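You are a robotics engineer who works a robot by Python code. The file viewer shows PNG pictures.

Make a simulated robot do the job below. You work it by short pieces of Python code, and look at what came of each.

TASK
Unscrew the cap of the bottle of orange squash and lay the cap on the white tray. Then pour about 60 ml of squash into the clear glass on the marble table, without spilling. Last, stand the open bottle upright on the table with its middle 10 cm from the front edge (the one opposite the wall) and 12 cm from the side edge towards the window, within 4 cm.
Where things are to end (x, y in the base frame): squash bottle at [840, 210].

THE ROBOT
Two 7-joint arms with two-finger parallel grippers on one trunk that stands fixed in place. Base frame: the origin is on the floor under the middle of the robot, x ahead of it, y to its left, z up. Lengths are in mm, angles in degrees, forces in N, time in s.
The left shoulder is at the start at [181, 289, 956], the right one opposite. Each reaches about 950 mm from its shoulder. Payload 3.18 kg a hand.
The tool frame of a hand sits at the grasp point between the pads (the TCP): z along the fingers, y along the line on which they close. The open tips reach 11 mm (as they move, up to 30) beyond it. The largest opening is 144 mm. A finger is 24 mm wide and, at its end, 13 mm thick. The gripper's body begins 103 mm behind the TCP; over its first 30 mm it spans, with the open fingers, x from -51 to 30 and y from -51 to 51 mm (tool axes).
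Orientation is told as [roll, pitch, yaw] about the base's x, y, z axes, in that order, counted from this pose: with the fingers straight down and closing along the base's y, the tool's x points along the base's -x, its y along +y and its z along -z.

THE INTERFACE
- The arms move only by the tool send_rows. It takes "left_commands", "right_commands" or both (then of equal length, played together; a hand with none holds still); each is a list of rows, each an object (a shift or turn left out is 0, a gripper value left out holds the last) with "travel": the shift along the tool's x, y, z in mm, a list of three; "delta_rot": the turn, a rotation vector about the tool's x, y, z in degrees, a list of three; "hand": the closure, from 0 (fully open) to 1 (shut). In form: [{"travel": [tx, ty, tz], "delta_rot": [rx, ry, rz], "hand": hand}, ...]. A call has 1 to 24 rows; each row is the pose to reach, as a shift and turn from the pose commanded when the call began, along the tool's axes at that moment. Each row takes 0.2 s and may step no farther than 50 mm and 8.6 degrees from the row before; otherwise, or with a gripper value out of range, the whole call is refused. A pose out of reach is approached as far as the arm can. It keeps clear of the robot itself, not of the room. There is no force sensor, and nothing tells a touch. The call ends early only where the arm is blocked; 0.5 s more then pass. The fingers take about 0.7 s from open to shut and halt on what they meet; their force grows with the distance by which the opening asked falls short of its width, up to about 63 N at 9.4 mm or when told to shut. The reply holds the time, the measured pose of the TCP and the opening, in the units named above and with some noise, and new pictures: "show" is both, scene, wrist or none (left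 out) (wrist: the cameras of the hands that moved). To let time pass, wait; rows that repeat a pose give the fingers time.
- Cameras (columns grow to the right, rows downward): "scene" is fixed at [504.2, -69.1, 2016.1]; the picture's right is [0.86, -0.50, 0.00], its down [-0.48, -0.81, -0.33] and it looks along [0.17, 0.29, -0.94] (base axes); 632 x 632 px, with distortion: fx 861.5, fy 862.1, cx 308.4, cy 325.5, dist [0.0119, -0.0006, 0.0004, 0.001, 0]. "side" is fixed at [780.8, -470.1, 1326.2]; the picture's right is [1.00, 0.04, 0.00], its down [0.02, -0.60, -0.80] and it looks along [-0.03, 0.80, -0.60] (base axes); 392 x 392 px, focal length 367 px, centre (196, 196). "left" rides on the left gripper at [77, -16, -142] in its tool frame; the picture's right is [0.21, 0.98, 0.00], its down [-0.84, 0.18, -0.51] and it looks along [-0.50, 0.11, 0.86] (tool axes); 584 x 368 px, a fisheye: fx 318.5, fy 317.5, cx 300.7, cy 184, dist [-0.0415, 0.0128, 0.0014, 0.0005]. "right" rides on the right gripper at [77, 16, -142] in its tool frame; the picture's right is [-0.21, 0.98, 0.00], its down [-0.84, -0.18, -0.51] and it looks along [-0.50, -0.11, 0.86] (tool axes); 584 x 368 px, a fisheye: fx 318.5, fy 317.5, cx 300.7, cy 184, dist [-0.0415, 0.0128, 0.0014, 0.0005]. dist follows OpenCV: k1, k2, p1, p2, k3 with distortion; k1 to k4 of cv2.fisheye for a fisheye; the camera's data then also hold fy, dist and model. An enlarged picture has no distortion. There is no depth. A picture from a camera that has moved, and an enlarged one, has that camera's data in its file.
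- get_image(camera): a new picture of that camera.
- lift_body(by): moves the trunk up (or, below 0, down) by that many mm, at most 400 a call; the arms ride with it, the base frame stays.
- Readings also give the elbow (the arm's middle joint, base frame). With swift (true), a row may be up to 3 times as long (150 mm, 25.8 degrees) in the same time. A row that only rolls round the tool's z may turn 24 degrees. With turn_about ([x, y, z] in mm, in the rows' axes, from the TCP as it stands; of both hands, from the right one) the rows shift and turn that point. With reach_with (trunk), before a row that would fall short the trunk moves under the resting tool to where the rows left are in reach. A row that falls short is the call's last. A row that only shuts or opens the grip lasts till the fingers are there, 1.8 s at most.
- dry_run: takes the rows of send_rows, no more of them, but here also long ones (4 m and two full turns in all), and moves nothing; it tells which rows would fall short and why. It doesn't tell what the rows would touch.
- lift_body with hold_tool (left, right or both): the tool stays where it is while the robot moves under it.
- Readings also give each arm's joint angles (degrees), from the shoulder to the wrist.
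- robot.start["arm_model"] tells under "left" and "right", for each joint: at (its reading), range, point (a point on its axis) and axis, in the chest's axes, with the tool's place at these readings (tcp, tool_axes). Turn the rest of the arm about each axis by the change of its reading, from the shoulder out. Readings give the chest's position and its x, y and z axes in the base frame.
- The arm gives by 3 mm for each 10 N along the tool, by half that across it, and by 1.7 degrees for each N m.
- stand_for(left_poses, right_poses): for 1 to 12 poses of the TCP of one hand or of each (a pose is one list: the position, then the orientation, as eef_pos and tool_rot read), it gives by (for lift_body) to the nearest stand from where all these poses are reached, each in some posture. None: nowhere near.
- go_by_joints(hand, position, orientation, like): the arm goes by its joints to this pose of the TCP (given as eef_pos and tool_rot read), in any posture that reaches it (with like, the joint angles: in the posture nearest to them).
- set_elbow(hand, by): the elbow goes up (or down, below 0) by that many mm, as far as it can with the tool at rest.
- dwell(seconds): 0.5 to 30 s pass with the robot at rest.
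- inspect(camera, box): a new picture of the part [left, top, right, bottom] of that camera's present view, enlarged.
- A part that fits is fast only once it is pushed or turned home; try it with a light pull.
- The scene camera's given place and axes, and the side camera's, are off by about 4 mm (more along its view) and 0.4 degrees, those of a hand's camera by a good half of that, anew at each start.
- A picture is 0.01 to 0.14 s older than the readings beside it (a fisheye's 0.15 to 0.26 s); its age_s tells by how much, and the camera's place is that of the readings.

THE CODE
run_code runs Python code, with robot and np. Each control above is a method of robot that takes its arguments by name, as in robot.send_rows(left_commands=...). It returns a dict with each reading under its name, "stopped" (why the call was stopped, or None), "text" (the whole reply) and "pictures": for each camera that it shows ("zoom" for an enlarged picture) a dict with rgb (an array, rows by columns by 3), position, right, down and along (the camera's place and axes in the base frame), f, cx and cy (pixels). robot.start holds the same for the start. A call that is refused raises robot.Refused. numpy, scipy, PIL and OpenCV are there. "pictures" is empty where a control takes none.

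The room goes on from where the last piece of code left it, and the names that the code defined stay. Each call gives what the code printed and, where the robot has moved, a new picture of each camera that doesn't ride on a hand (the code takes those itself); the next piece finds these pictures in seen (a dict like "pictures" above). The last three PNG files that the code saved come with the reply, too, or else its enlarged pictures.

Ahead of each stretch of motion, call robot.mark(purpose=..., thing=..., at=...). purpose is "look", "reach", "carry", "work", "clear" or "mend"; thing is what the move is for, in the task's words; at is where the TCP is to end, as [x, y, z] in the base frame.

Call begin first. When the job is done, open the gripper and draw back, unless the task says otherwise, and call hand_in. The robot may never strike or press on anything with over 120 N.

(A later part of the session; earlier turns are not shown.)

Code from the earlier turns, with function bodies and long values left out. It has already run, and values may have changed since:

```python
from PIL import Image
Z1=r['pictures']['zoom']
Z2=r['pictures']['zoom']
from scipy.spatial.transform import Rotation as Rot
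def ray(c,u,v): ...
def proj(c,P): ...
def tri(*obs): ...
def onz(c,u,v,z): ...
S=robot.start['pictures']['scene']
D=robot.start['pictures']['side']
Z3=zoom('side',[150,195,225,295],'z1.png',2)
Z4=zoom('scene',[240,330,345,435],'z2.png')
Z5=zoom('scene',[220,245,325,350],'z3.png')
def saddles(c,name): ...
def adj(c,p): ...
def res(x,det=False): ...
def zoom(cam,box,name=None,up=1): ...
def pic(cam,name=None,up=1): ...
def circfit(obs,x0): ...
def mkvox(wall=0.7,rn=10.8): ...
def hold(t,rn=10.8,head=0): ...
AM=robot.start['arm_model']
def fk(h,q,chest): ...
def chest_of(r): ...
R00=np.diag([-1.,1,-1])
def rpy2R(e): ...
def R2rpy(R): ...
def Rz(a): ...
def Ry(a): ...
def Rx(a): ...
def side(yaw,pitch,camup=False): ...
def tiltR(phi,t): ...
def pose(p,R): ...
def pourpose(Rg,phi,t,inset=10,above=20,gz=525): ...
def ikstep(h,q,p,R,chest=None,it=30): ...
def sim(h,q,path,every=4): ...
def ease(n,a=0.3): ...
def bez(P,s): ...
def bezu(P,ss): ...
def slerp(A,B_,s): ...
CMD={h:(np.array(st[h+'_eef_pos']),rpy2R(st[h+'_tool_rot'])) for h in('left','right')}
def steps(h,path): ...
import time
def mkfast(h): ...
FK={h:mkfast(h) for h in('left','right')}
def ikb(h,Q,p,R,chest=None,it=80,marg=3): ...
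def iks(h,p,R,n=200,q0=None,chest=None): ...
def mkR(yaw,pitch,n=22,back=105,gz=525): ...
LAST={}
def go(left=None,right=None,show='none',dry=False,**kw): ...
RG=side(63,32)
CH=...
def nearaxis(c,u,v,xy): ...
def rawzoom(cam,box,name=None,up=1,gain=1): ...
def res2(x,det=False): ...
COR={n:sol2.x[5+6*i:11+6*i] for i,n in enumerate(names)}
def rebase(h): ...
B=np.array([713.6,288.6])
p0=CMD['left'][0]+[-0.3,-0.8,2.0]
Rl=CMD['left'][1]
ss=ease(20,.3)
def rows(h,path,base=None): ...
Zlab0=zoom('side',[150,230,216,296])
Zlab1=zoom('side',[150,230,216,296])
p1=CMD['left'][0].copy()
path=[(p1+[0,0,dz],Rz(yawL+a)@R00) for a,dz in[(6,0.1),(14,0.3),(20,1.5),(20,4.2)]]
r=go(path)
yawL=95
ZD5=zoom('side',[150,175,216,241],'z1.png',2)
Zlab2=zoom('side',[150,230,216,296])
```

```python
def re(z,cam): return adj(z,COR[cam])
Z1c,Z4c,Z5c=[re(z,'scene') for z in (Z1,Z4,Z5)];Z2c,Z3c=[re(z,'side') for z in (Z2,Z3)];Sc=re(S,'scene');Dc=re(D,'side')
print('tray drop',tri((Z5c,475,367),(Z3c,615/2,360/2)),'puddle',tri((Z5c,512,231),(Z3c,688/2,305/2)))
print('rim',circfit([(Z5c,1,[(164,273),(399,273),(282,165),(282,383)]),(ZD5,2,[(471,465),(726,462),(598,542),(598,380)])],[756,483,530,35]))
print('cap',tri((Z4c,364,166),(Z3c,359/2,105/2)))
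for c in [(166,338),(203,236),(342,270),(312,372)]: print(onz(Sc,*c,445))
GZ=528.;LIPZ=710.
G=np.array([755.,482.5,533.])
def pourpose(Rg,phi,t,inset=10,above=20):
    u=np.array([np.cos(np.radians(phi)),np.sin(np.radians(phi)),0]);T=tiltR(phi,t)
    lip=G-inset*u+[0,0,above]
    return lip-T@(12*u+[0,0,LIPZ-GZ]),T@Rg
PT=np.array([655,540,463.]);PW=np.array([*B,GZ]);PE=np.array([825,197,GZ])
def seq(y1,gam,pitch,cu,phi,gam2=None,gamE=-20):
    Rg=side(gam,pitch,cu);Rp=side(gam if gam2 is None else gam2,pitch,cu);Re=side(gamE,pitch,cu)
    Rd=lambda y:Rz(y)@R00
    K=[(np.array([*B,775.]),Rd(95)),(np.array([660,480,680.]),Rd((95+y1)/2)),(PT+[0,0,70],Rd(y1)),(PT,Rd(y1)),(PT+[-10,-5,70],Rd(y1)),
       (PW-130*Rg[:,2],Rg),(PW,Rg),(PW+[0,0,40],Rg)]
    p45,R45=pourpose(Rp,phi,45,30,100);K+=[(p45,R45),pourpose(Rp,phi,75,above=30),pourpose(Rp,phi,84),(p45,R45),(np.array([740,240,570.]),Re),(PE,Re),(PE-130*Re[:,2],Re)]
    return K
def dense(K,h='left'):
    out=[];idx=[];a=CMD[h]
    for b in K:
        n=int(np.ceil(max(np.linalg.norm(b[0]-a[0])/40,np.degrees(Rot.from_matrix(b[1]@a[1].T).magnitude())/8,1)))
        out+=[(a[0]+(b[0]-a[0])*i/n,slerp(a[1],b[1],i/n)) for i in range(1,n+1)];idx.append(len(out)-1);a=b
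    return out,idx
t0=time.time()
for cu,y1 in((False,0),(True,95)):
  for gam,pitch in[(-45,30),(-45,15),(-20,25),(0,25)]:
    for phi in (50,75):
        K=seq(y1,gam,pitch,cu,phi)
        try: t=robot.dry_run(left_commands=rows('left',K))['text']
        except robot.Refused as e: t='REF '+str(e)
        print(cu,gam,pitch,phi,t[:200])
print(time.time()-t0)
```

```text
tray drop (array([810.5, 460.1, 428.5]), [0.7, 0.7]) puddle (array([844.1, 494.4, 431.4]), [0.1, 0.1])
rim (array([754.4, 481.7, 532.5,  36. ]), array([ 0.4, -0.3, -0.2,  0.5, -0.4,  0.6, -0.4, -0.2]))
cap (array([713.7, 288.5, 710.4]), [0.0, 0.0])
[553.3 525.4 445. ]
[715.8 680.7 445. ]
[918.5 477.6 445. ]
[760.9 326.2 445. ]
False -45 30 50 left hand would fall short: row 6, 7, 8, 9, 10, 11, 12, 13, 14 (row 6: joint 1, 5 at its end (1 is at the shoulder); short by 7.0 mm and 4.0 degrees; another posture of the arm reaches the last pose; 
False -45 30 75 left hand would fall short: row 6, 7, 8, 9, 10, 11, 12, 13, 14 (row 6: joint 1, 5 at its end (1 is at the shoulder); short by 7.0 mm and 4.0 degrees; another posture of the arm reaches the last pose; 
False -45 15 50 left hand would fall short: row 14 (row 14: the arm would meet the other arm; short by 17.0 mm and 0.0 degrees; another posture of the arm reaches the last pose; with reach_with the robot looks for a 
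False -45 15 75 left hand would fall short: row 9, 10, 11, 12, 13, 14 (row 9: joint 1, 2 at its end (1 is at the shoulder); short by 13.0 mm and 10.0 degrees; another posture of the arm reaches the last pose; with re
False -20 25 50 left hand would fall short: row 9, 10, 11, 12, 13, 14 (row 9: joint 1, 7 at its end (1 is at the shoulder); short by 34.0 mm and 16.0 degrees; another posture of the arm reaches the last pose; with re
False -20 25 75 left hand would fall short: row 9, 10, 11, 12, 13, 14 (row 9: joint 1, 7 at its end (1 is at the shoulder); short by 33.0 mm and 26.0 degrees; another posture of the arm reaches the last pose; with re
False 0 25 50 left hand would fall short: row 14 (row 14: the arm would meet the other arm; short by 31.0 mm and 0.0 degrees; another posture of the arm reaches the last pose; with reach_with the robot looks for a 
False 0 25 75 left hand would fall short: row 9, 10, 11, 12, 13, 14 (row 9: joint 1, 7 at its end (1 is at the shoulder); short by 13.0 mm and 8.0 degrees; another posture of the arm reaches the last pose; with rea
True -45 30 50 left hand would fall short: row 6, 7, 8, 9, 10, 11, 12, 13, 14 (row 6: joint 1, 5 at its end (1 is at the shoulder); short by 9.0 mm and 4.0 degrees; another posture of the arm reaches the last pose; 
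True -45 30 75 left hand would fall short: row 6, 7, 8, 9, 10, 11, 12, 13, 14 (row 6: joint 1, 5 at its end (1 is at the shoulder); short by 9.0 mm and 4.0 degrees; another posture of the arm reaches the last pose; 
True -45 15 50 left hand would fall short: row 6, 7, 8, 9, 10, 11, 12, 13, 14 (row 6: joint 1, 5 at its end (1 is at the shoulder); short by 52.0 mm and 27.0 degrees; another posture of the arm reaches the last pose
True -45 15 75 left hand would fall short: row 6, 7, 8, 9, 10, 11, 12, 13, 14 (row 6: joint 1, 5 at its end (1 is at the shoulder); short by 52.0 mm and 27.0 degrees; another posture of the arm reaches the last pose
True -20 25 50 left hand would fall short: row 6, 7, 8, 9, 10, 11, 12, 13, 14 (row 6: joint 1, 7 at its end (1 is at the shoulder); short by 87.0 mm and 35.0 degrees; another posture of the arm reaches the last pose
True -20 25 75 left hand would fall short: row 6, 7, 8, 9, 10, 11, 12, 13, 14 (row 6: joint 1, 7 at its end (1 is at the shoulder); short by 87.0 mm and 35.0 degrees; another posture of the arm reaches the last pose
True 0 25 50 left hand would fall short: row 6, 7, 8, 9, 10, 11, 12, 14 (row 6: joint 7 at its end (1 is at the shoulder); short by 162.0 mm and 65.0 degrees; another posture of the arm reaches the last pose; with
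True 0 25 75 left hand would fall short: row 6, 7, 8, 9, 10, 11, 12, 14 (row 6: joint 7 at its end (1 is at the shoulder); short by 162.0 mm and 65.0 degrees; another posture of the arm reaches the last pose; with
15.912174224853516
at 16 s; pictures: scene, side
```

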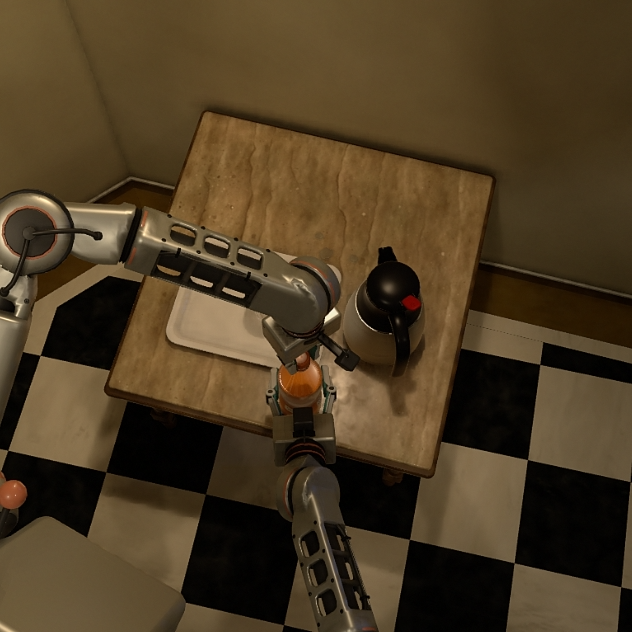

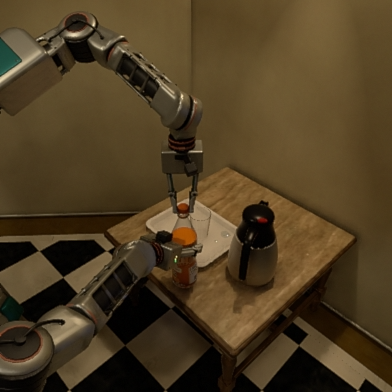

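```python
def marg(h,Q):
    rg=np.array(AM[h]['range']);return np.minimum(Q-rg[:,0],rg[:,1]-Q).min(-1)
def simq(h,q,path):
    out=[];E=[]
    for p,R,*_ in path:
        q,e=ikstep(h,q,p,R,it=15);out.append(q);E.append(e)
    return np.array(out),np.array(E)
qnow=np.array(LAST['left_joint angles'])
for args in [(0,-45,15,False,50),(0,0,25,False,50),(0,-20,15,False,40),(0,-30,15,False,45)]:
    K=seq(*args);P,idx=dense(K);Q,E=simq('left',qnow,P)
    print(args)
    for k,i in enumerate(idx): print('  ',k+1,Q[i].round(),E[i].round(),FK['left'](Q[i],CH)[2][0,3].round())
```

```text
(0, -45, 15, False, 50)
   1 [-16. 145.  50.  91. 143. -86. 161.] 0.0 [ 450.  481. 1112.]
   2 [-22. 118.  48.  96. 127. -85. 100.] 0.0 [ 360.  600. 1029.]
   3 [-45. 117.  54.  84. 116. -69.  37.] 0.0 [371. 602. 955.]
   4 [-54. 122.  53.  76. 114. -59.  32.] 0.0 [394. 584. 924.]
   5 [-45. 116.  54.  87. 114. -69.  39.] 0.0 [363. 606. 955.]
   6 [ -66.   95.   75.  110.  164.  -17. -145.] 348.0 [237. 650. 932.]
   7 [ 41.  38. -15.  90. 123. -39. -72.] 0.0 [216. 508. 666.]
   8 [ 42.  43. -16.  96. 119. -35. -65.] 0.0 [217. 533. 687.]
   9 [ 37.  42. -11.  77. 156. -65. -47.] 0.0 [195. 529. 681.]
   10 [ 36.  38.  -8.  76. 162. -72. -20.] 0.0 [188. 509. 665.]
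   11 [ 34.  37.  -6.  78. 163. -72. -10.] 0.0 [180. 507. 663.]
   12 [ 37.  43. -13.  77. 159. -63. -49.] 0.0 [196. 534. 686.]
   13 [ 67.  53. -65. 108. 131.  37. -94.] 0.0 [302. 562. 746.]
   14 [ 73.  38. -65.  86. 131.  28. -91.] 0.0 [358. 489. 707.]
   15 [ 62.  54. -64. 111. 126.  39. -93.] 0.0 [280. 569. 744.]
(0, 0, 25, False, 50)
   1 [-16. 145.  50.  91. 143. -86. 161.] 0.0 [ 450.  481. 1112.]
   2 [-22. 118.  48.  96. 127. -85. 100.] 0.0 [ 360.  600. 1029.]
   3 [-45. 117.  54.  84. 116. -69.  37.] 0.0 [371. 602. 955.]
   4 [-54. 122.  53.  76. 114. -59.  32.] 0.0 [394. 584. 924.]
   5 [-45. 116.  54.  87. 114. -69.  39.] 0.0 [363. 606. 955.]
   6 [ -66.  126.   45.  135.    6. -104.  153.] 0.0 [398. 571. 872.]
   7 [-65. 135.  49. 112.   4. -84. 150.] 0.0 [440. 530. 865.]
   8 [-64. 130.  55. 118.   6. -83. 143.] 0.0 [423. 551. 877.]
   9 [-59. 109.  54. 113.   8. -19. 132.] 0.0 [319. 625. 915.]
   10 [-36. 120.  23. 101.  26.  21. 125.] 0.0 [377. 597. 974.]
   11 [-33. 124.  18.  98.  24.  35. 130.] 0.0 [392. 586. 989.]
   12 [-66. 108.  62. 113.  15. -20. 123.] 0.0 [309. 628. 904.]
   13 [-66. 127.  61. 112. -13. -51. 127.] 0.0 [408. 564. 875.]
   14 [-66. 143.  59.  90. -14. -45. 135.] 0.0 [471. 487. 856.]
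   15 [-64. 125.  59. 117. -11. -56. 127.] 0.0 [400. 572. 883.]
(0, -20, 15, False, 40)
   1 [-16. 145.  50.  91. 143. -86. 161.] 0.0 [ 450.  481. 1112.]
   2 [-22. 118.  48.  96. 127. -85. 100.] 0.0 [ 360.  600. 1029.]
   3 [-45. 117.  54.  84. 116. -69.  37.] 0.0 [371. 602. 955.]
   4 [-54. 122.  53.  76. 114. -59.  32.] 0.0 [394. 584. 924.]
   5 [-45. 116.  54.  87. 114. -69.  39.] 0.0 [363. 606. 955.]
   6 [-66. 112.  38. 121. -46. -71. 156.] 0.0 [321. 620. 890.]
   7 [-66. 130.  44. 104. -36. -67. 160.] 0.0 [413. 557. 866.]
   8 [-64. 124.  48. 110. -35. -62. 152.] 0.0 [390. 579. 881.]
   9 [-66. 102.  63. 111. -70. -14. 172.] 137.0 [277. 639. 914.]
   10 [-63. 105.  55.  99.   3.  29. 121.] 0.0 [292. 635. 911.]
   11 [-61. 105.  55.  97.  -6.  37. 135.] 0.0 [293. 635. 916.]
   12 [-66. 105.  53. 105.  71.  20.  32.] 0.0 [288. 635. 906.]
   13 [-66. 131.  53. 108. 119.  63. -67.] 0.0 [421. 550. 867.]
   14 [-66. 147.  50.  86. 123.  58. -55.] 1.0 [481. 468. 849.]
   15 [-62. 133.  43. 111. 114.  73. -66.] 0.0 [434. 541. 880.]
(0, -30, 15, False, 45)
   1 [-16. 145.  50.  91. 143. -86. 161.] 0.0 [ 450.  481. 1112.]
   2 [-22. 118.  48.  96. 127. -85. 100.] 0.0 [ 360.  600. 1029.]
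   3 [-45. 117.  54.  84. 116. -69.  37.] 0.0 [371. 602. 955.]
   4 [-54. 122.  53.  76. 114. -59.  32.] 0.0 [394. 584. 924.]
   5 [-45. 116.  54.  87. 114. -69.  39.] 0.0 [363. 606. 955.]
   6 [-66. 105.  43. 114. -71. -52. 165.] 0.0 [287. 635. 902.]
   7 [-66. 126.  45.  99. -56. -55. 166.] 0.0 [398. 570. 871.]
   8 [-64. 121.  50. 106. -56. -48. 159.] 0.0 [375. 591. 887.]
   9 [-65. 112.  44.  95.  52.  43.  40.] 0.0 [326. 619. 894.]
   10 [-63. 113.  42.  91.  33.  52.  81.] 0.0 [335. 615. 897.]
   11 [-61. 113.  42.  91.  28.  54.  93.] 0.0 [332. 618. 903.]
   12 [-66. 112.  45.  95.  52.  43.  40.] 0.0 [324. 619. 893.]
   13 [-66. 131.  53. 108. 119.  63. -67.] 0.0 [421. 550. 867.]
   14 [-66. 147.  50.  86. 123.  58. -55.] 1.0 [481. 468. 849.]
   15 [-62. 133.  43. 111. 114.  73. -66.] 0.0 [434. 541. 880.]
at 16 s; pictures: none, as the robot has not moved
```

```python
p1=CMD['left'][0].copy()
PT=np.array([658,537,462.])
ss=ease(21,.25)
top=p1+[0,0,28]
pathL=[(p1+[0,0,dz],Rz(95)@R00) for dz in(5,15,28)]
pts=bezu([top,top+[0,25,35],[660,500,760],PT+[0,0,150],PT+[0,0,22]],ss)
pathL+=[(p,Rz(95-115*s)@R00) for p,s in zip(pts,ss)]
pr0=CMD['right'][0].copy();RP=side(78,40);PP=np.array([680,15,715.])
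s3=ease(17,.3)
pathR=[(pr0,RG,0.58)]*2+[(pr0,RG,c) for c in(0.45,0.3,0.15,0.05,0.0)]
pathR+=[(p,slerp(RG,RP,np.clip((s-0.25)/0.75,0,1)),0.0) for p,s in zip(bezu([pr0,pr0-150*RG[:,2],PP],s3),s3)]
t=go(pathL,pathR,dry=True)
print([np.round(p[0]).tolist() for p in pathL[:9]])
if 'every row' in t:
    robot.mark(purpose='carry',thing='cap',at=[float(x) for x in PT])
    r=go(pathL,pathR)
    ZD6=zoom('side',[140,180,226,266],'z1.png',2);ZL6=zoom('left',[215,60,385,230],'z2.png');R6=pic('right','z3.png',2)
```

```text
every row is in reach [array([28. ,  7.3]), array([26.1,  1.9])]
[[716.0, 289.0, 742.0], [716.0, 289.0, 752.0], [716.0, 289.0, 764.0], [715.0, 291.0, 767.0], [715.0, 297.0, 771.0], [712.0, 310.0, 774.0], [708.0, 328.0, 775.0], [702.0, 351.0, 771.0], [696.0, 377.0, 763.0]]
left [656.9, 537.4, 484.9] err [-1.1  0.4  0.9] [ 0.2  0.2 -0. ] w 31.1 [-52.6, 121.1, 54.6, 78.3, 114.2, -62.6, 14.2]
right [678.5, 15.5, 715.8] err [-1.5  0.5  0.8] [-0.2 -0.2 -0.1] w 144.1 [159.3, 15.7, -145.2, 103.9, -123.2, -15.9, -123.2]
t 22.4 stopped None
at 22 s; pictures: scene, side, z1.png, z2.png, z3.png
```

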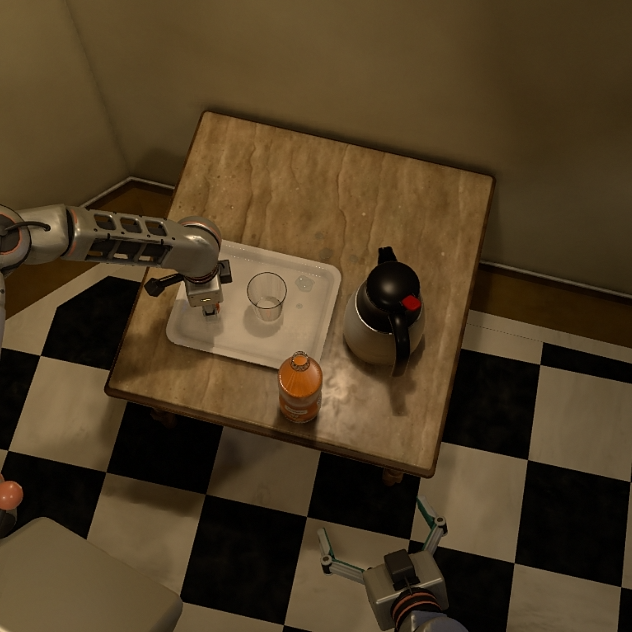

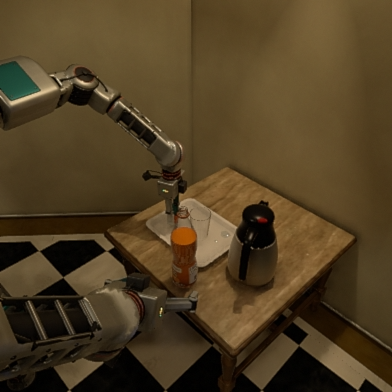

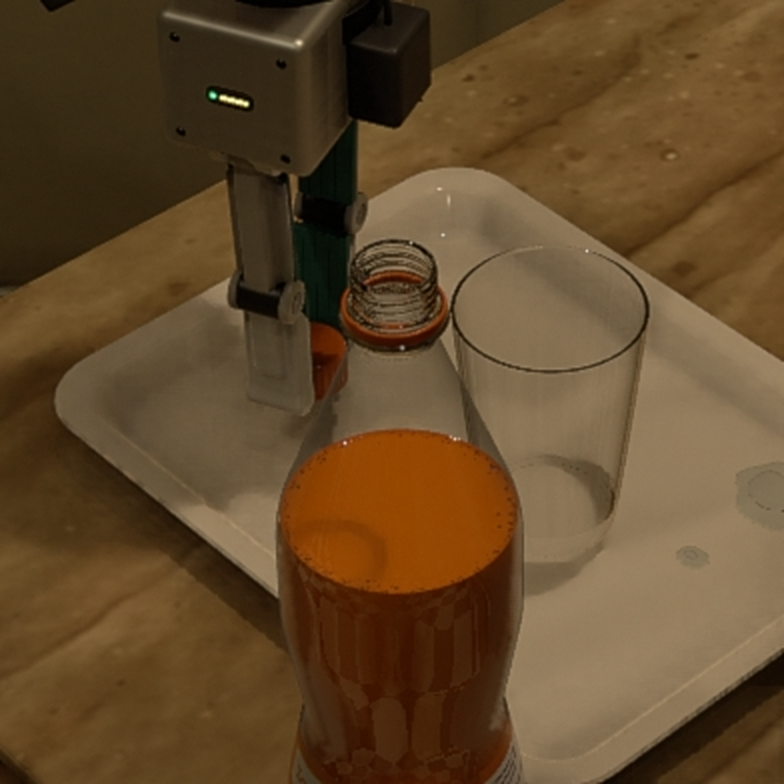

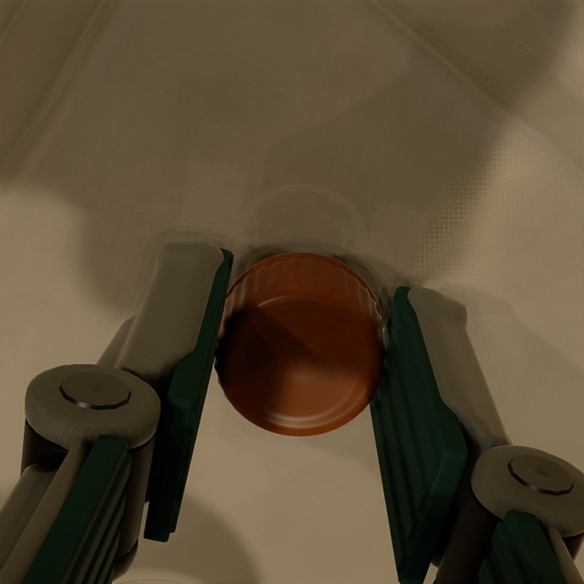

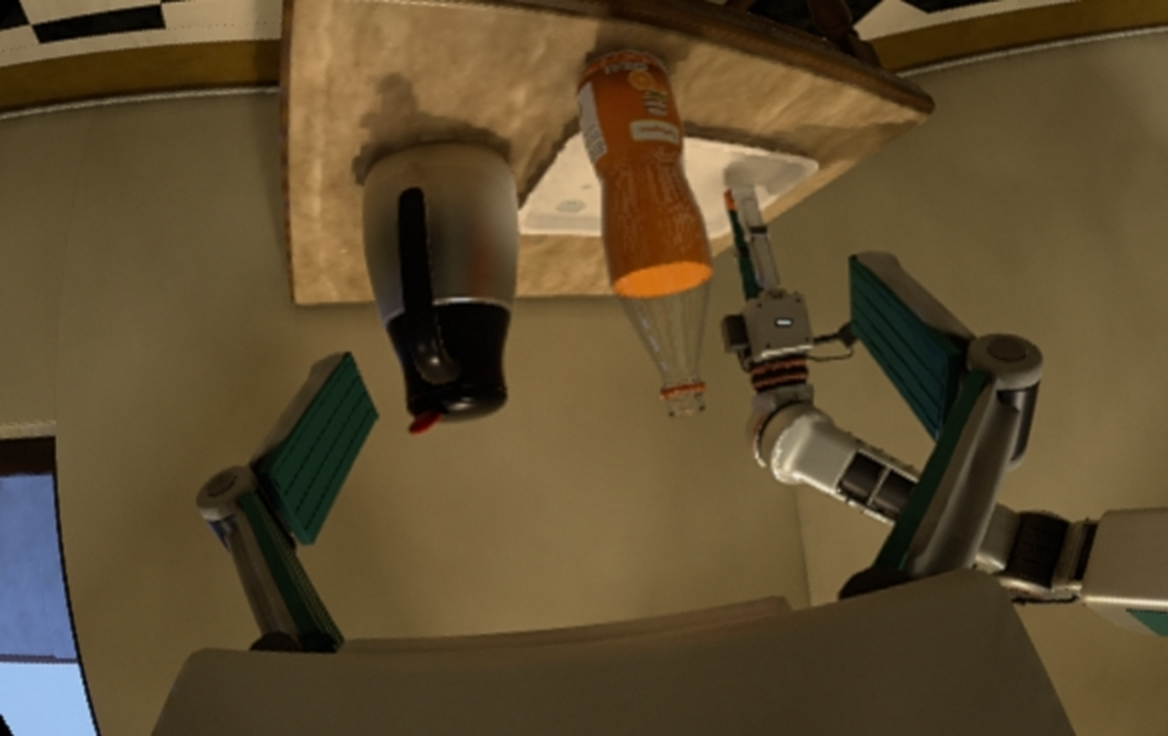

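```python
pL=np.array(LAST['left_eef_pos']);RL=rpy2R(LAST['left_tool_rot'])
def onx(c,u,v,x):
    o,d=ray(c,u,v);o=RL.T@(o-pL);d=RL.T@d;return (o+(x-o[0])/d[0]*d).round(1)
print(onx(ZL6,305,253,15.5),onx(ZL6,307,186,15.5),onx(ZL6,300,436,-14.5))
ZR6=zoom('right',[340,60,410,130],'z1.png')
ZD7=zoom('side',[150,190,216,256],'z2.png',2)
print((proj(ZR6,[pL+RL@[0,0,31],[pL[0],pL[1],430]])))
```

```text
[15.5 -5.9 15. ] [15.5 -5.4 51.9] [-14.5  -0.2   7.6]
[[229.17677102 330.52809024]
 [214.48539843 261.62800558]]
at 22 s; pictures: z1.png, z2.png
```

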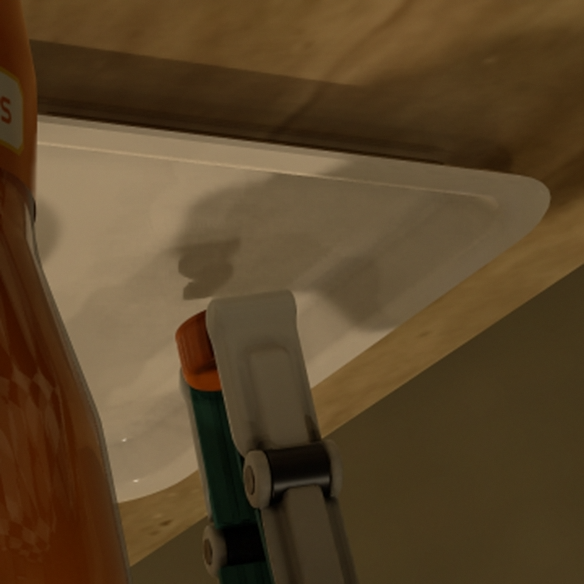

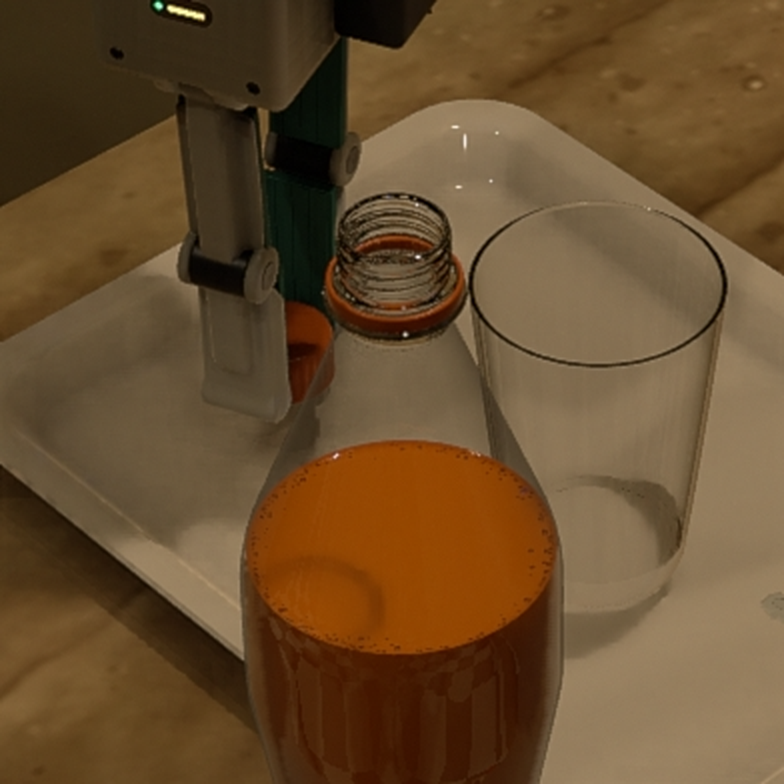

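```python
p2=CMD['left'][0].copy();Rl=CMD['left'][1]
robot.mark(purpose='carry',thing='cap',at=[float(x) for x in p2-[0,0,21.5]])
r=go([(p2-[0,0,dz],Rl) for dz in(4,11,17,20.5,21.5)])
ZR7=zoom('right',[340,60,410,130],'z1.png');ZL7=zoom('left',[215,60,385,230],'z2.png')
```

```text
left [657.3, 537.0, 462.1] err [-0.7  0.  -0.4] [ 0.1  0.2 -0. ] w 31.1 [-52.0, 123.0, 51.2, 76.5, 115.3, -58.6, 12.2]
t 23.8 stopped None
at 24 s; pictures: scene, side, z1.png, z2.png
```

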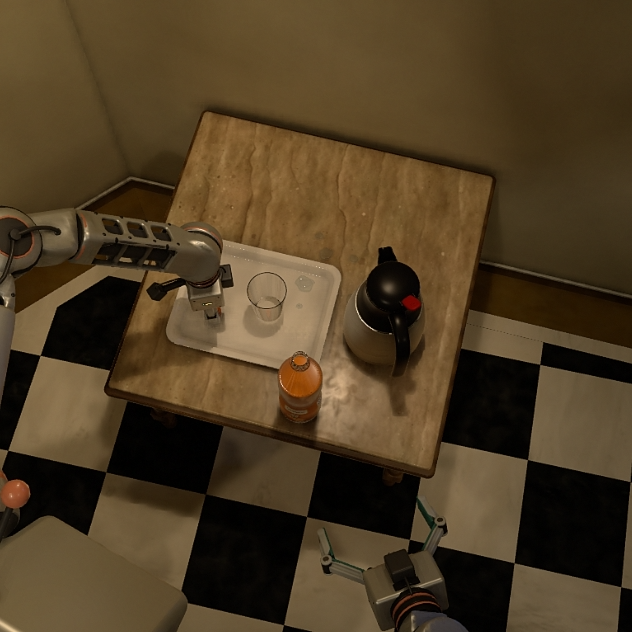

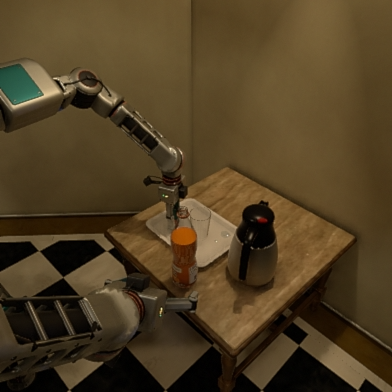

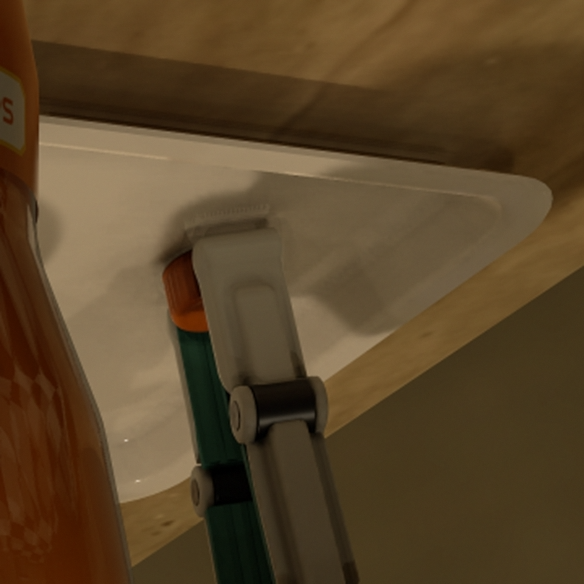

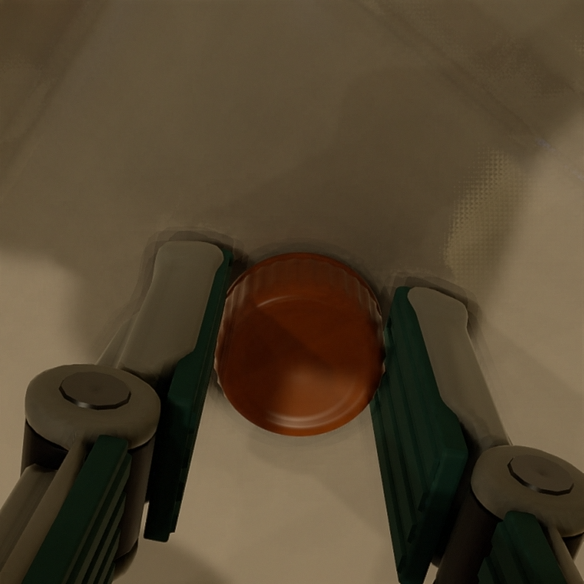

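```python
def simb(h,Q,path,it=4):
    out=[];E=[]
    for p,R,*_ in path:
        Q,e=ikb(h,Q,p,R,it=it,marg=0);out.append(Q);E.append(e)
    return np.array(out),np.array(E)
def dense2(a,K,dp=25,da=5):
    out=[];idx=[]
    for b in K:
        n=int(np.ceil(max(np.linalg.norm(b[0]-a[0])/dp,np.degrees(Rot.from_matrix(b[1]@a[1].T).magnitude())/da,1)))
        out+=[(a[0]+(b[0]-a[0])*i/n,slerp(a[1],b[1],i/n)) for i in range(1,n+1)];idx.append(len(out)-1);a=b
    return out,idx
t0=time.time()
for cu in (False,True):
  for gam,pitch,phi in[(-45,10,50),(-40,20,50),(-30,20,45),(-30,20,60),(-15,20,50),(0,20,50),(0,20,70)]:
    K=seq(0,gam,pitch,cu,phi,gamE=gam/2)[5:]
    Q=iks('left',*K[0],n=120);Q=Q[Q[:,1]<85]
    if not len(Q): continue
    P,idx=dense2(K[0],K[1:]);QQ,E=simb('left',Q,P)
    m=marg('left',QQ).min(0);j6=np.abs(QQ[:,:,5]).min(0);ok=E.max(0)<2
    sc=np.where(ok,np.minimum(m,j6*1.5),-1);b=sc.argmax()
    print(cu,gam,pitch,phi,'ok',ok.sum(),len(Q),'m',m[b].round(),'j6',j6[b].round(),'pre',Q[b].round(),'grasp',QQ[idx[0],b].round(),'pour',QQ[idx[4],b].round())
print(time.time()-t0)
```

```text
False -45 10 50 ok 55 82 m 37.0 j6 30.0 pre [ 79.  75. -92.  94.  32.  49.   1.] grasp [ 83.  59. -90.  86.  39.  37.   3.] pour [  88.   63. -110.   82.   30.   74.   72.]
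False -40 20 50 ok 52 86 m 17.0 j6 40.0 pre [ 24.  22.  22. 109. 105. -69. -46.] grasp [ 39.  14.  10.  96.  91. -64. -48.] pour [ 36.  30.   6.  79. 147. -84.   8.]
False -30 20 45 ok 40 85 m 21.0 j6 35.0 pre [ 16.  22.  17. 118.  89. -50. -40.] grasp [ 34.  15.   5. 102.  77. -48. -40.] pour [ 35.  40.   2.  87. 138. -78.  21.]
False -30 20 60 ok 53 81 m 27.0 j6 22.0 pre [  88.   81. -102.  118.   92.   33.  -46.] grasp [  92.   62. -100.  102.  106.   30.  -52.] pour [  97.   62. -117.   86.   39.   64.   75.]
False -15 20 50 ok 47 58 m 19.0 j6 24.0 pre [  9.  30.  -0. 128.  24. -26.  15.] grasp [ 32.  25. -11. 108.  24. -27.  13.] pour [ 37.  57. -17.  97. 134. -50.  24.]
False 0 20 50 ok 42 53 m 16.0 j6 11.0 pre [ 53.  60. -70. 131. -19. -81. 119.] grasp [ 65.  50. -70. 110. -17. -66. 114.] pour [ 96.  75. -91. 103. 141. -28.  28.]
False 0 20 70 ok 50 53 m 16.0 j6 20.0 pre [ 105.   54. -130.  131.  110.  106.  -95.] grasp [ 110.   45. -127.  110.  127.   87.  -79.] pour [  97.   68. -104.  103.   79.   22.   67.]
True -45 10 50 ok 54 78 m 38.0 j6 33.0 pre [  82.   75.  -97.   94. -121.  -49.   26.] grasp [  86.   59.  -94.   86. -119.  -38.   20.] pour [  84.   63. -104.   82. -112.  -72.  114.]
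True -40 20 50 ok 55 87 m 21.0 j6 20.0 pre [ 100.   81. -111.  109. -109.  -29.    7.] grasp [  98.   62. -105.   96.  -94.  -25.   -6.] pour [ 103.   61. -126.   79. -113.  -75.  123.]
True -30 20 45 ok 22 91 m 18.0 j6 13.0 pre [  87.   81. -101.  118.  -71.  -33.  -29.] grasp [ 91.  62. -99. 102. -59. -30. -38.] pour [ 113.   68. -129.   87. -135.  -57.  133.]
True -30 20 60 ok 43 93 m 28.0 j6 29.0 pre [ 102.   80. -117.  118.  -69.  -36.  -27.] grasp [ 102.   60. -114.  102.  -57.  -36.  -31.] pour [  98.   62. -118.   86. -106.  -64.  109.]
True -15 20 50 ok 29 85 m 10.0 j6 8.0 pre [  99.   73. -120.  128.  -34.  -65.  -42.] grasp [ 102.   56. -116.  108.  -28.  -58.  -41.] pour [ 125.   69. -137.   97. -138.  -37.  132.]
True 0 20 50 ok 24 67 m 16.0 j6 15.0 pre [ 46.  58. -62. 131. -21. -77. -66.] grasp [ 60.  48. -62. 110. -18. -63. -71.] pour [  88.   75.  -81.  103.  136.  -30. -148.]
True 0 20 70 ok 50 65 m 16.0 j6 22.0 pre [ 101.   56. -126.  131.   -4. -104.  -30.] grasp [ 108.   46. -125.  110.   -3.  -86.  -30.] pour [  98.   67. -106.  103.  -89.  -23.   78.]
7.3774473667144775
at 24 s; pictures: none, as the robot has not moved
```

```python
qnow=np.array(LAST['left_joint angles'])
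up=CMD['left'][0]+[-10,-5,95]
qup,_=ikstep('left',qnow,up,CMD['left'][1]);print(qup.round())
for gam,pitch,like in[(-45,15,[79,75,-92,94,32,49,1]),(-45,15,[50,72,-60,94,32,49,1]),(-45,15,[30,40,-10,94,110,-49,-50])]:
    Rg=side(gam,pitch);pre=PW-125*Rg[:,2]
    q1,e=ikstep('left',like,pre,Rg,it=60);print('target',pre.round(),q1.round(),e)
    Q=qup+(q1-qup)*np.linspace(0,1,11)[:,None];p,R,pts,_=FK['left'](Q,CH)
    for i in range(11): print('  ',p[i].round(),R[i][:,2].round(2),'cam',(p[i]+R[i]@[77,-16,-142]).round(),'elbow',pts[i,3].round())
    K=seq(0,gam,pitch,False,50,gamE=-30)[5:];P,idx=dense2(K[0],K[1:]);QQ,E=simb('left',q1[None],P)
    print(QQ[idx,0].round(),E.max())
```

```text
[-40. 116.  52.  88. 116. -72.  21.]
target [628. 374. 560.] [ 82.  78. -93.  99.  33.  38.   7.] 0.03322925255314406
   [648. 532. 558.] [-0. -0. -1.] cam [570. 543. 699.] elbow [360. 607. 968.]
   [656. 600. 573.] [ 0.15  0.09 -0.99] cam [558. 595. 702.] elbow [331. 621. 991.]
   [654. 655. 584.] [ 0.28  0.14 -0.95] cam [539. 640. 698.] elbow [ 299.  632. 1003.]
   [645. 693. 587.] [ 0.39  0.17 -0.9 ] cam [517. 674. 685.] elbow [ 268.  641. 1004.]
   [636. 708. 580.] [ 0.5   0.15 -0.85] cam [497. 692. 662.] elbow [240. 648. 994.]
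   [631. 698. 566.] [ 0.6   0.09 -0.79] cam [483. 691. 631.] elbow [219. 652. 977.]
   [632. 664. 549.] [ 0.69 -0.01 -0.72] cam [477. 673. 598.] elbow [206. 654. 954.]
   [637. 607. 537.] [ 0.76 -0.15 -0.63] cam [480. 637. 566.] elbow [204. 653. 930.]
   [642. 535. 534.] [ 0.79 -0.32 -0.52] cam [489. 588. 541.] elbow [211. 650. 906.]
   [641. 454. 542.] [ 0.77 -0.51 -0.39] cam [499. 531. 527.] elbow [228. 645. 888.]
   [628. 374. 560.] [ 0.68 -0.68 -0.26] cam [506. 474. 523.] elbow [251. 639. 876.]
[[  85.   61.  -90.   90.   40.   28.    7.]
 [  88.   65.  -89.   96.   42.   23.    9.]
 [  91.   63. -109.   77.   23.   64.   48.]
 [  91.   60. -113.   76.   24.   76.   69.]
 [  92.   61. -114.   78.   25.   78.   75.]
 [  91.   63. -109.   77.   23.   64.   48.]
 [  77.   57.  -76.  104.  119.   25.  -71.]
 [  79.   41.  -72.   83.  113.   16.  -63.]
 [  71.   60.  -72.  106.  112.   24.  -65.]] 0.00856332249716154
target [628. 374. 560.] [ 59.  77. -66.  99.  22.  34.  16.] 0.004253982620177667
   [648. 532. 558.] [-0. -0. -1.] cam [570. 543. 699.] elbow [360. 607. 968.]
   [659. 595. 570.] [ 0.15  0.09 -0.98] cam [560. 590. 699.] elbow [333. 620. 986.]
   [662. 647. 580.] [ 0.29  0.14 -0.95] cam [546. 632. 693.] elbow [303. 632. 995.]
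   [659. 682. 585.] [ 0.41  0.17 -0.9 ] cam [529. 663. 681.] elbow [274. 641. 995.]
   [654. 697. 582.] [ 0.52  0.15 -0.84] cam [513. 682. 661.] elbow [247. 648. 987.]
   [650. 690. 573.] [ 0.62  0.1  -0.78] cam [500. 685. 635.] elbow [225. 652. 972.]
   [649. 661. 560.] [ 0.71 -0.   -0.71] cam [494. 671. 606.] elbow [210. 654. 951.]
   [650. 610. 549.] [ 0.77 -0.14 -0.62] cam [493. 640. 576.] elbow [202. 653. 927.]
   [650. 541. 544.] [ 0.8  -0.31 -0.52] cam [497. 594. 551.] elbow [203. 650. 901.]
   [645. 460. 547.] [ 0.77 -0.5  -0.4 ] cam [503. 537. 532.] elbow [212. 645. 877.]
   [628. 374. 560.] [ 0.68 -0.68 -0.26] cam [506. 474. 523.] elbow [229. 638. 857.]
[[ 71.  60. -70.  90.  18.  23.  25.]
 [ 73.  64. -69.  96.  20.  19.  28.]
 [ 76.  64. -87.  77.  12.  59.  57.]
 [ 77.  62. -92.  76.  14.  70.  77.]
 [ 78.  63. -92.  78.  16.  72.  84.]
 [ 76.  64. -87.  77.  12.  59.  57.]
 [ 45.  40. -28. 104.  39. -15.   6.]
 [ 62.  32. -42.  83.  41.  -7.   1.]
 [ 41.  44. -27. 106.  39. -11.   5.]] 0.0008419377478217206
target [628. 374. 560.] [ 22.  41.   7.  99. 130. -51. -70.] 0.0025892523617750624
   [648. 532. 558.] [-0. -0. -1.] cam [570. 543. 699.] elbow [360. 607. 968.]
   [628. 575. 573.] [ 0.05 -0.04 -1.  ] cam [543. 593. 710.] elbow [316. 629. 974.]
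   [605. 605. 580.] [ 0.11 -0.1  -0.99] cam [512. 632. 710.] elbow [270. 644. 969.]
   [583. 621. 579.] [ 0.18 -0.17 -0.97] cam [481. 659. 700.] elbow [226. 652. 954.]
   [564. 622. 571.] [ 0.26 -0.25 -0.93] cam [454. 672. 680.] elbow [187. 654. 930.]
   [553. 610. 559.] [ 0.35 -0.33 -0.88] cam [434. 671. 651.] elbow [153. 649. 897.]
   [551. 584. 546.] [ 0.43 -0.41 -0.8 ] cam [424. 656. 618.] elbow [127. 637. 858.]
   [558. 545. 536.] [ 0.52 -0.49 -0.7 ] cam [427. 628. 584.] elbow [111. 619. 815.]
   [575. 496. 533.] [ 0.59 -0.57 -0.57] cam [442. 587. 554.] elbow [106. 595. 771.]
   [599. 438. 540.] [ 0.65 -0.63 -0.43] cam [469. 535. 532.] elbow [111. 565. 727.]
   [628. 374. 560.] [ 0.68 -0.68 -0.26] cam [506. 474. 523.] elbow [125. 530. 687.]
[[ 40.  33.  -9.  90. 117. -45. -68.]
 [ 40.  38. -10.  96. 113. -42. -60.]
 [ 36.  39.  -6.  77. 152. -67. -43.]
 [ 35.  36.  -6.  76. 160. -73. -18.]
 [ 34.  36.  -4.  78. 162. -73.  -9.]
 [ 36.  40.  -7.  77. 153. -66. -44.]
 [ 41.  34. -20. 104.  56. -21. -14.]
 [ 58.  28. -34.  83.  61. -12. -23.]
 [ 37.  39. -20. 106.  58. -16. -16.]] 0.8978240873582801
at 24 s; pictures: none, as the robot has not moved
```

```python
res_=[]
t0=time.time()
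for A_,RA in[(np.array([620,520,570.]),Rz(-25)@Ry(-20)@R00)]:
  Pq,_=dense2(CMD['left'],[(CMD['left'][0]+[0,0,45],CMD['left'][1]),(A_,RA)]);qup=simq('left',qnow,Pq)[0][-1];print(qup.round())
  for gam,pitch,gam2,phi in[(-45,18,-45,50),(-30,18,-40,50),(-30,18,-30,45),(-15,18,-30,45),(-15,18,-20,45),(0,18,-30,45),(0,18,-10,45)]:
    K=seq(0,gam,pitch,False,phi,gam2=gam2,gamE=5)[5:]
    Rg=K[0][1];W=PW-190*Rg[:,2];K[0]=(W,Rg)
    Q=iks('left',W,Rg,n=160);Q=Q[Q[:,1]<86]
    P,idx=dense2(K[0],K[1:]);QQ,E=simb('left',Q,P)
    m=marg('left',QQ).min(0);ok=E.max(0)<2;j6p=np.abs(QQ[idx[2]:idx[5],:,5]).min(0);j6=np.abs(QQ[:,:,5]).min(0)
    for i in np.where(ok&(m>10)&(j6p>20))[0]:
        T=qup+(Q[i]-qup)*np.linspace(0,1,21)[:,None];p,R,pts,_=FK['left'](T,CH)
        L=np.linalg.norm(np.diff(p,axis=0),axis=1).sum()
        res_.append((L,gam,gam2,phi,m[i],j6[i],j6p[i],Q[i],QQ[idx[4],i],QQ[idx[7],i],p[:,2].min(),np.linalg.norm(p[:,:2]-G[:2],axis=1).min()))
import collections
best=collections.defaultdict(list)
for x in sorted(res_,key=lambda x:x[0]): best[(x[1],x[2],x[3],np.sign(x[7][5]))].append(x)
for k,v in best.items():
    for x in v[:1]: print(k,'L %.0f m %.0f j6 %.0f j6p %.0f'%(x[0],x[4],x[5],x[6]),x[7].round(),x[8].round(),x[9].round(),round(x[10]),round(x[11]))
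```

```text
[-40.  97.  54. 106.  99. -52.  12.]
(-30, -40, 50, np.float64(1.0)) L 189 m 24 j6 1 j6p 52 [-10.  67.   4. 121.  52.  12. -10.] [  92.   64. -110.   81.   20.   69.   85.] [  84.   29.  -81.   87.  131.   74. -101.] 550 140
(-30, -30, 45, np.float64(1.0)) L 200 m 24 j6 0 j6p 31 [ -9.  65.   5. 121.  43.  10.  -1.] [ 105.   71. -118.   89.   12.   53.  106.] [ 88.  30. -88.  87. 133.  76. -98.] 551 140
(-45, -45, 50, np.float64(1.0)) L 225 m 29 j6 3 j6p 56 [ 11.  83. -16. 105.  12.  36.  26.] [ 61.  61. -66.  76.  -3.  69.  98.] [ 51.   6. -25.  88. -30. -43.  66.] 569 110
(-30, -30, 45, np.float64(-1.0)) L 229 m 12 j6 9 j6p 44 [ -3.  43.  15. 121. 111. -22. -62.] [ 35.  54. -15.  89. 152. -60.   5.] [ 47. -10.  -7.  88. -28. -30.  36.] 559 140
(-15, -30, 45, np.float64(-1.0)) L 374 m 13 j6 1 j6p 27 [ -3.  59. -10. 133. -47. -31. 103.] [ 66.  71. -66.  89. -14.  49. 127.] [ 62.  20. -47.  88. -22. -58.  91.] 527 140
at 24 s; pictures: none, as the robot has not moved
```

```python
def trans(gam,pitch,ctrl,n=20,back=120):
    Rg=side(gam,pitch);p0=CMD['left'][0]+[0,0,25];R0_=CMD['left'][1];ss=ease(n,.25)
    pts=bezu([p0,p0+[0,0,90],np.array(ctrl,float),PW-(back+110)*Rg[:,2],PW-back*Rg[:,2]],ss)
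    return [(p0,R0_)]+[(p,slerp(R0_,Rg,s)) for p,s in zip(pts,ss)]
def up2(path,a):
    out=[]
    for b in path:
        out+=[((a[0]+b[0])/2,slerp(a[1],b[1],.5)),b[:2]];a=b
    return out
for gam,pitch,gam2,phi in[(-45,18,-45,50),(-50,25,-45,50),(-35,18,-40,50),(-20,20,-35,50)]:
  for ctrl in([600,520,590],[560,560,590],[520,600,590]):
    T=trans(gam,pitch,ctrl);K=seq(0,gam,pitch,False,phi,gam2=gam2,gamE=5)[6:]
    T2=up2(T,CMD['left']);P,idx=dense2(T[-1],K)
    Q,E=simb('left',qnow[None],T2+P,it=6);Q=Q[:,0];n=len(T2)
    dq=np.abs(np.diff(Q,axis=0)).max(1)
    try: t=robot.dry_run(left_commands=rows('left',T[::2]+K))['text']
    except robot.Refused as e: t='REF '+str(e)
    print(gam,pitch,ctrl,'E %.0f m %.0f dq %.0f/%.0f'%(E.max(),marg('left',Q).min(),dq[:n].max(),dq[n:].max()),Q[n+idx[0]].round(),Q[n+idx[4]].round(),Q[n+idx[7]].round(),t[:110])
```

```text
-45 18 [600, 520, 590] E 7 m 0 dq 33/11 [  57.   56.  -48.   92.  162.  -19. -104.] [ 36.  38.  -7.  76. 164. -76.  -9.] [  70.   25.  -60.   87.  128.   65. -112.] left hand would fall short: row 18 (row 18: the arm would meet the robot's body; short by 26.0 mm and 11.0 deg
-45 18 [560, 560, 590] E 0 m 0 dq 22/11 [  57.   56.  -48.   92.  162.  -19. -104.] [ 36.  38.  -7.  76. 164. -76.  -9.] [  70.   25.  -60.   87.  128.   65. -112.] left hand would fall short: row 18 (row 18: the arm would meet the robot's body; short by 27.0 mm and 12.0 deg
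-45 18 [520, 600, 590] E 0 m 0 dq 17/11 [  57.   56.  -48.   92.  161.  -19. -103.] [ 36.  38.  -7.  76. 164. -76.  -9.] [  70.   25.  -60.   87.  128.   65. -112.] left hand would fall short: row 18 (row 18: the arm would meet the robot's body; short by 26.0 mm and 11.0 deg
-50 25 [600, 520, 590] E 444 m 0 dq 15/67 [ -66.  102.  101.  118.  164.   -2. -111.] [-66. 109.  91.  76. 164. -64. -41.] [-66. 147.  62.  91. 152.  81. -84.] left hand would fall short: row 18 (row 18: the arm would meet the robot's body; short by 16.0 mm and 7.0 degr
-50 25 [560, 560, 590] E 444 m 0 dq 18/67 [ -66.  102.  101.  118.  164.   -2. -111.] [-66. 109.  91.  76. 164. -64. -41.] [-66. 147.  62.  91. 152.  81. -84.] left hand would fall short: row 18 (row 18: the arm would meet the robot's body; short by 16.0 mm and 7.0 degr
-50 25 [520, 600, 590] E 444 m 0 dq 23/67 [ -66.  102.  101.  118.  164.   -2. -111.] [-66. 109.  91.  76. 164. -64. -41.] [-66. 147.  62.  91. 152.  81. -84.] left hand would fall short: row 18 (row 18: the arm would meet the robot's body; short by 16.0 mm and 7.0 degr
-35 18 [600, 520, 590] E 0 m 5 dq 15/29 [ 52.  56. -46.  98.  25.   3.  23.] [ 81.  65. -94.  81.  13.  66.  91.] [ 47. -17.   1.  88. -23. -26.  20.] every row is in reach
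-35 18 [560, 560, 590] E 0 m 15 dq 13/46 [ 53.  56. -47.  98.  34.   3.  14.] [  86.   65. -100.   81.   16.   67.   89.] [  81.   29.  -78.   87.  131.   73. -103.] every row is in reach
-35 18 [520, 600, 590] E 0 m 15 dq 12/39 [ 54.  56. -48.  98.  42.   4.   6.] [  89.   65. -105.   81.   18.   68.   87.] [  81.   29.  -78.   87.  131.   72. -103.] every row is in reach
-20 20 [600, 520, 590] E 735 m 0 dq 16/24 [-60. 131.  38. 106. -30. -64. 158.] [-42. 135.   4.  79. -95. -84. 172.] [-66. 147.  60.  90.  14. -85. 148.] every row is in reach
-20 20 [560, 560, 590] E 0 m 10 dq 9/10 [ 42.  47. -34. 106. -10. -21.  64.] [ 69.  67. -74.  83.  -1.  57. 108.] [ 55.  11. -32.  88. -23. -51.  72.] every row is in reach
-20 20 [520, 600, 590] E 0 m 10 dq 8/18 [ 38.  42. -27. 106.   4. -20.  45.] [ 80.  67. -89.  83.   7.  59. 102.] [ 49.  -2. -16.  88. -26. -40.  50.] every row is in reach
at 24 s; pictures: scene, side
```

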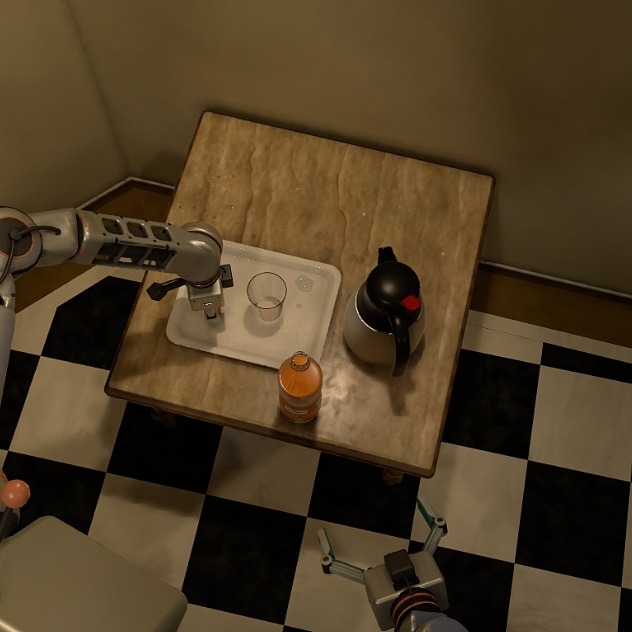

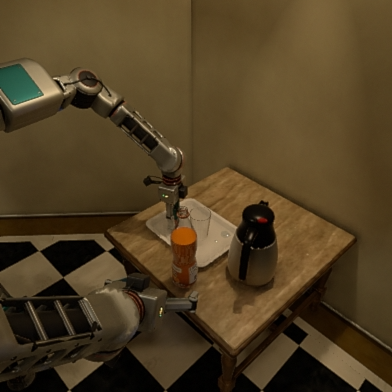

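```python
p2=CMD['left'][0].copy();Rl=CMD['left'][1]
robot.mark(purpose='clear',thing='cap',at=[float(x) for x in p2+[0,0,25]])
r=go([(p2-[0,0,2.3],Rl,0.9),(p2-[0,0,2.3],Rl,0.72),(p2-[0,0,2.3],Rl,0.63),(p2+[0,0,8],Rl,0.63),(p2+[0,0,25],Rl,0.63)])
GAM,PIT=-20,20
Rg=side(GAM,PIT);p0=CMD['left'][0].copy();ss=ease(20,.25)
pts=bezu([p0,p0+[0,0,90],np.array([540,580,590.]),PW-230*Rg[:,2],PW-115*Rg[:,2]],ss)
T=[(p,slerp(Rl,Rg,s),0.63*(1-np.clip((s-.1)/.7,0,1))) for p,s in zip(pts,ss)]
t=go(T,dry=True)
if 'every row' in t:
    robot.mark(purpose='reach',thing='squash bottle',at=[float(x) for x in PW])
    r=go(T);print(r['left_elbow'],r['chest position'])
    L8=pic('left','z1.png',2);ZD8=zoom('side',[140,180,226,266],'z2.png',2)
    print(proj(L8,[[*B,528],[*B,611],[*B,710],G])*2)
```

```text
left [655.8, 538.1, 486.9] err [-2.2  1.1 -0.6] [ 0.3  0.2 -0. ] w 52.4 [-48.1, 121.1, 50.3, 79.7, 115.4, -61.5, 14.1]
t 25.8 stopped None
every row is in reach [array([23.3,  4.7])]
left [611.2, 325.4, 565.9] err [-0.9 -0.2 -1.4] [0.2 0.  0.2] w 144.3 [13.5, 50.5, -10.4, 124.4, -4.1, -19.1, 53.5]
t 30.2 stopped None
[102.5, 565.0, 733.3] [167.1, -0.7, 967.9]
[[ 611.93688189  219.82733757]
 [ 573.78193494  408.27850168]
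 [ 536.4837053   599.32646717]
 [1012.60343396  333.49868178]]
at 30 s; pictures: scene, side, z1.png, z2.png
```

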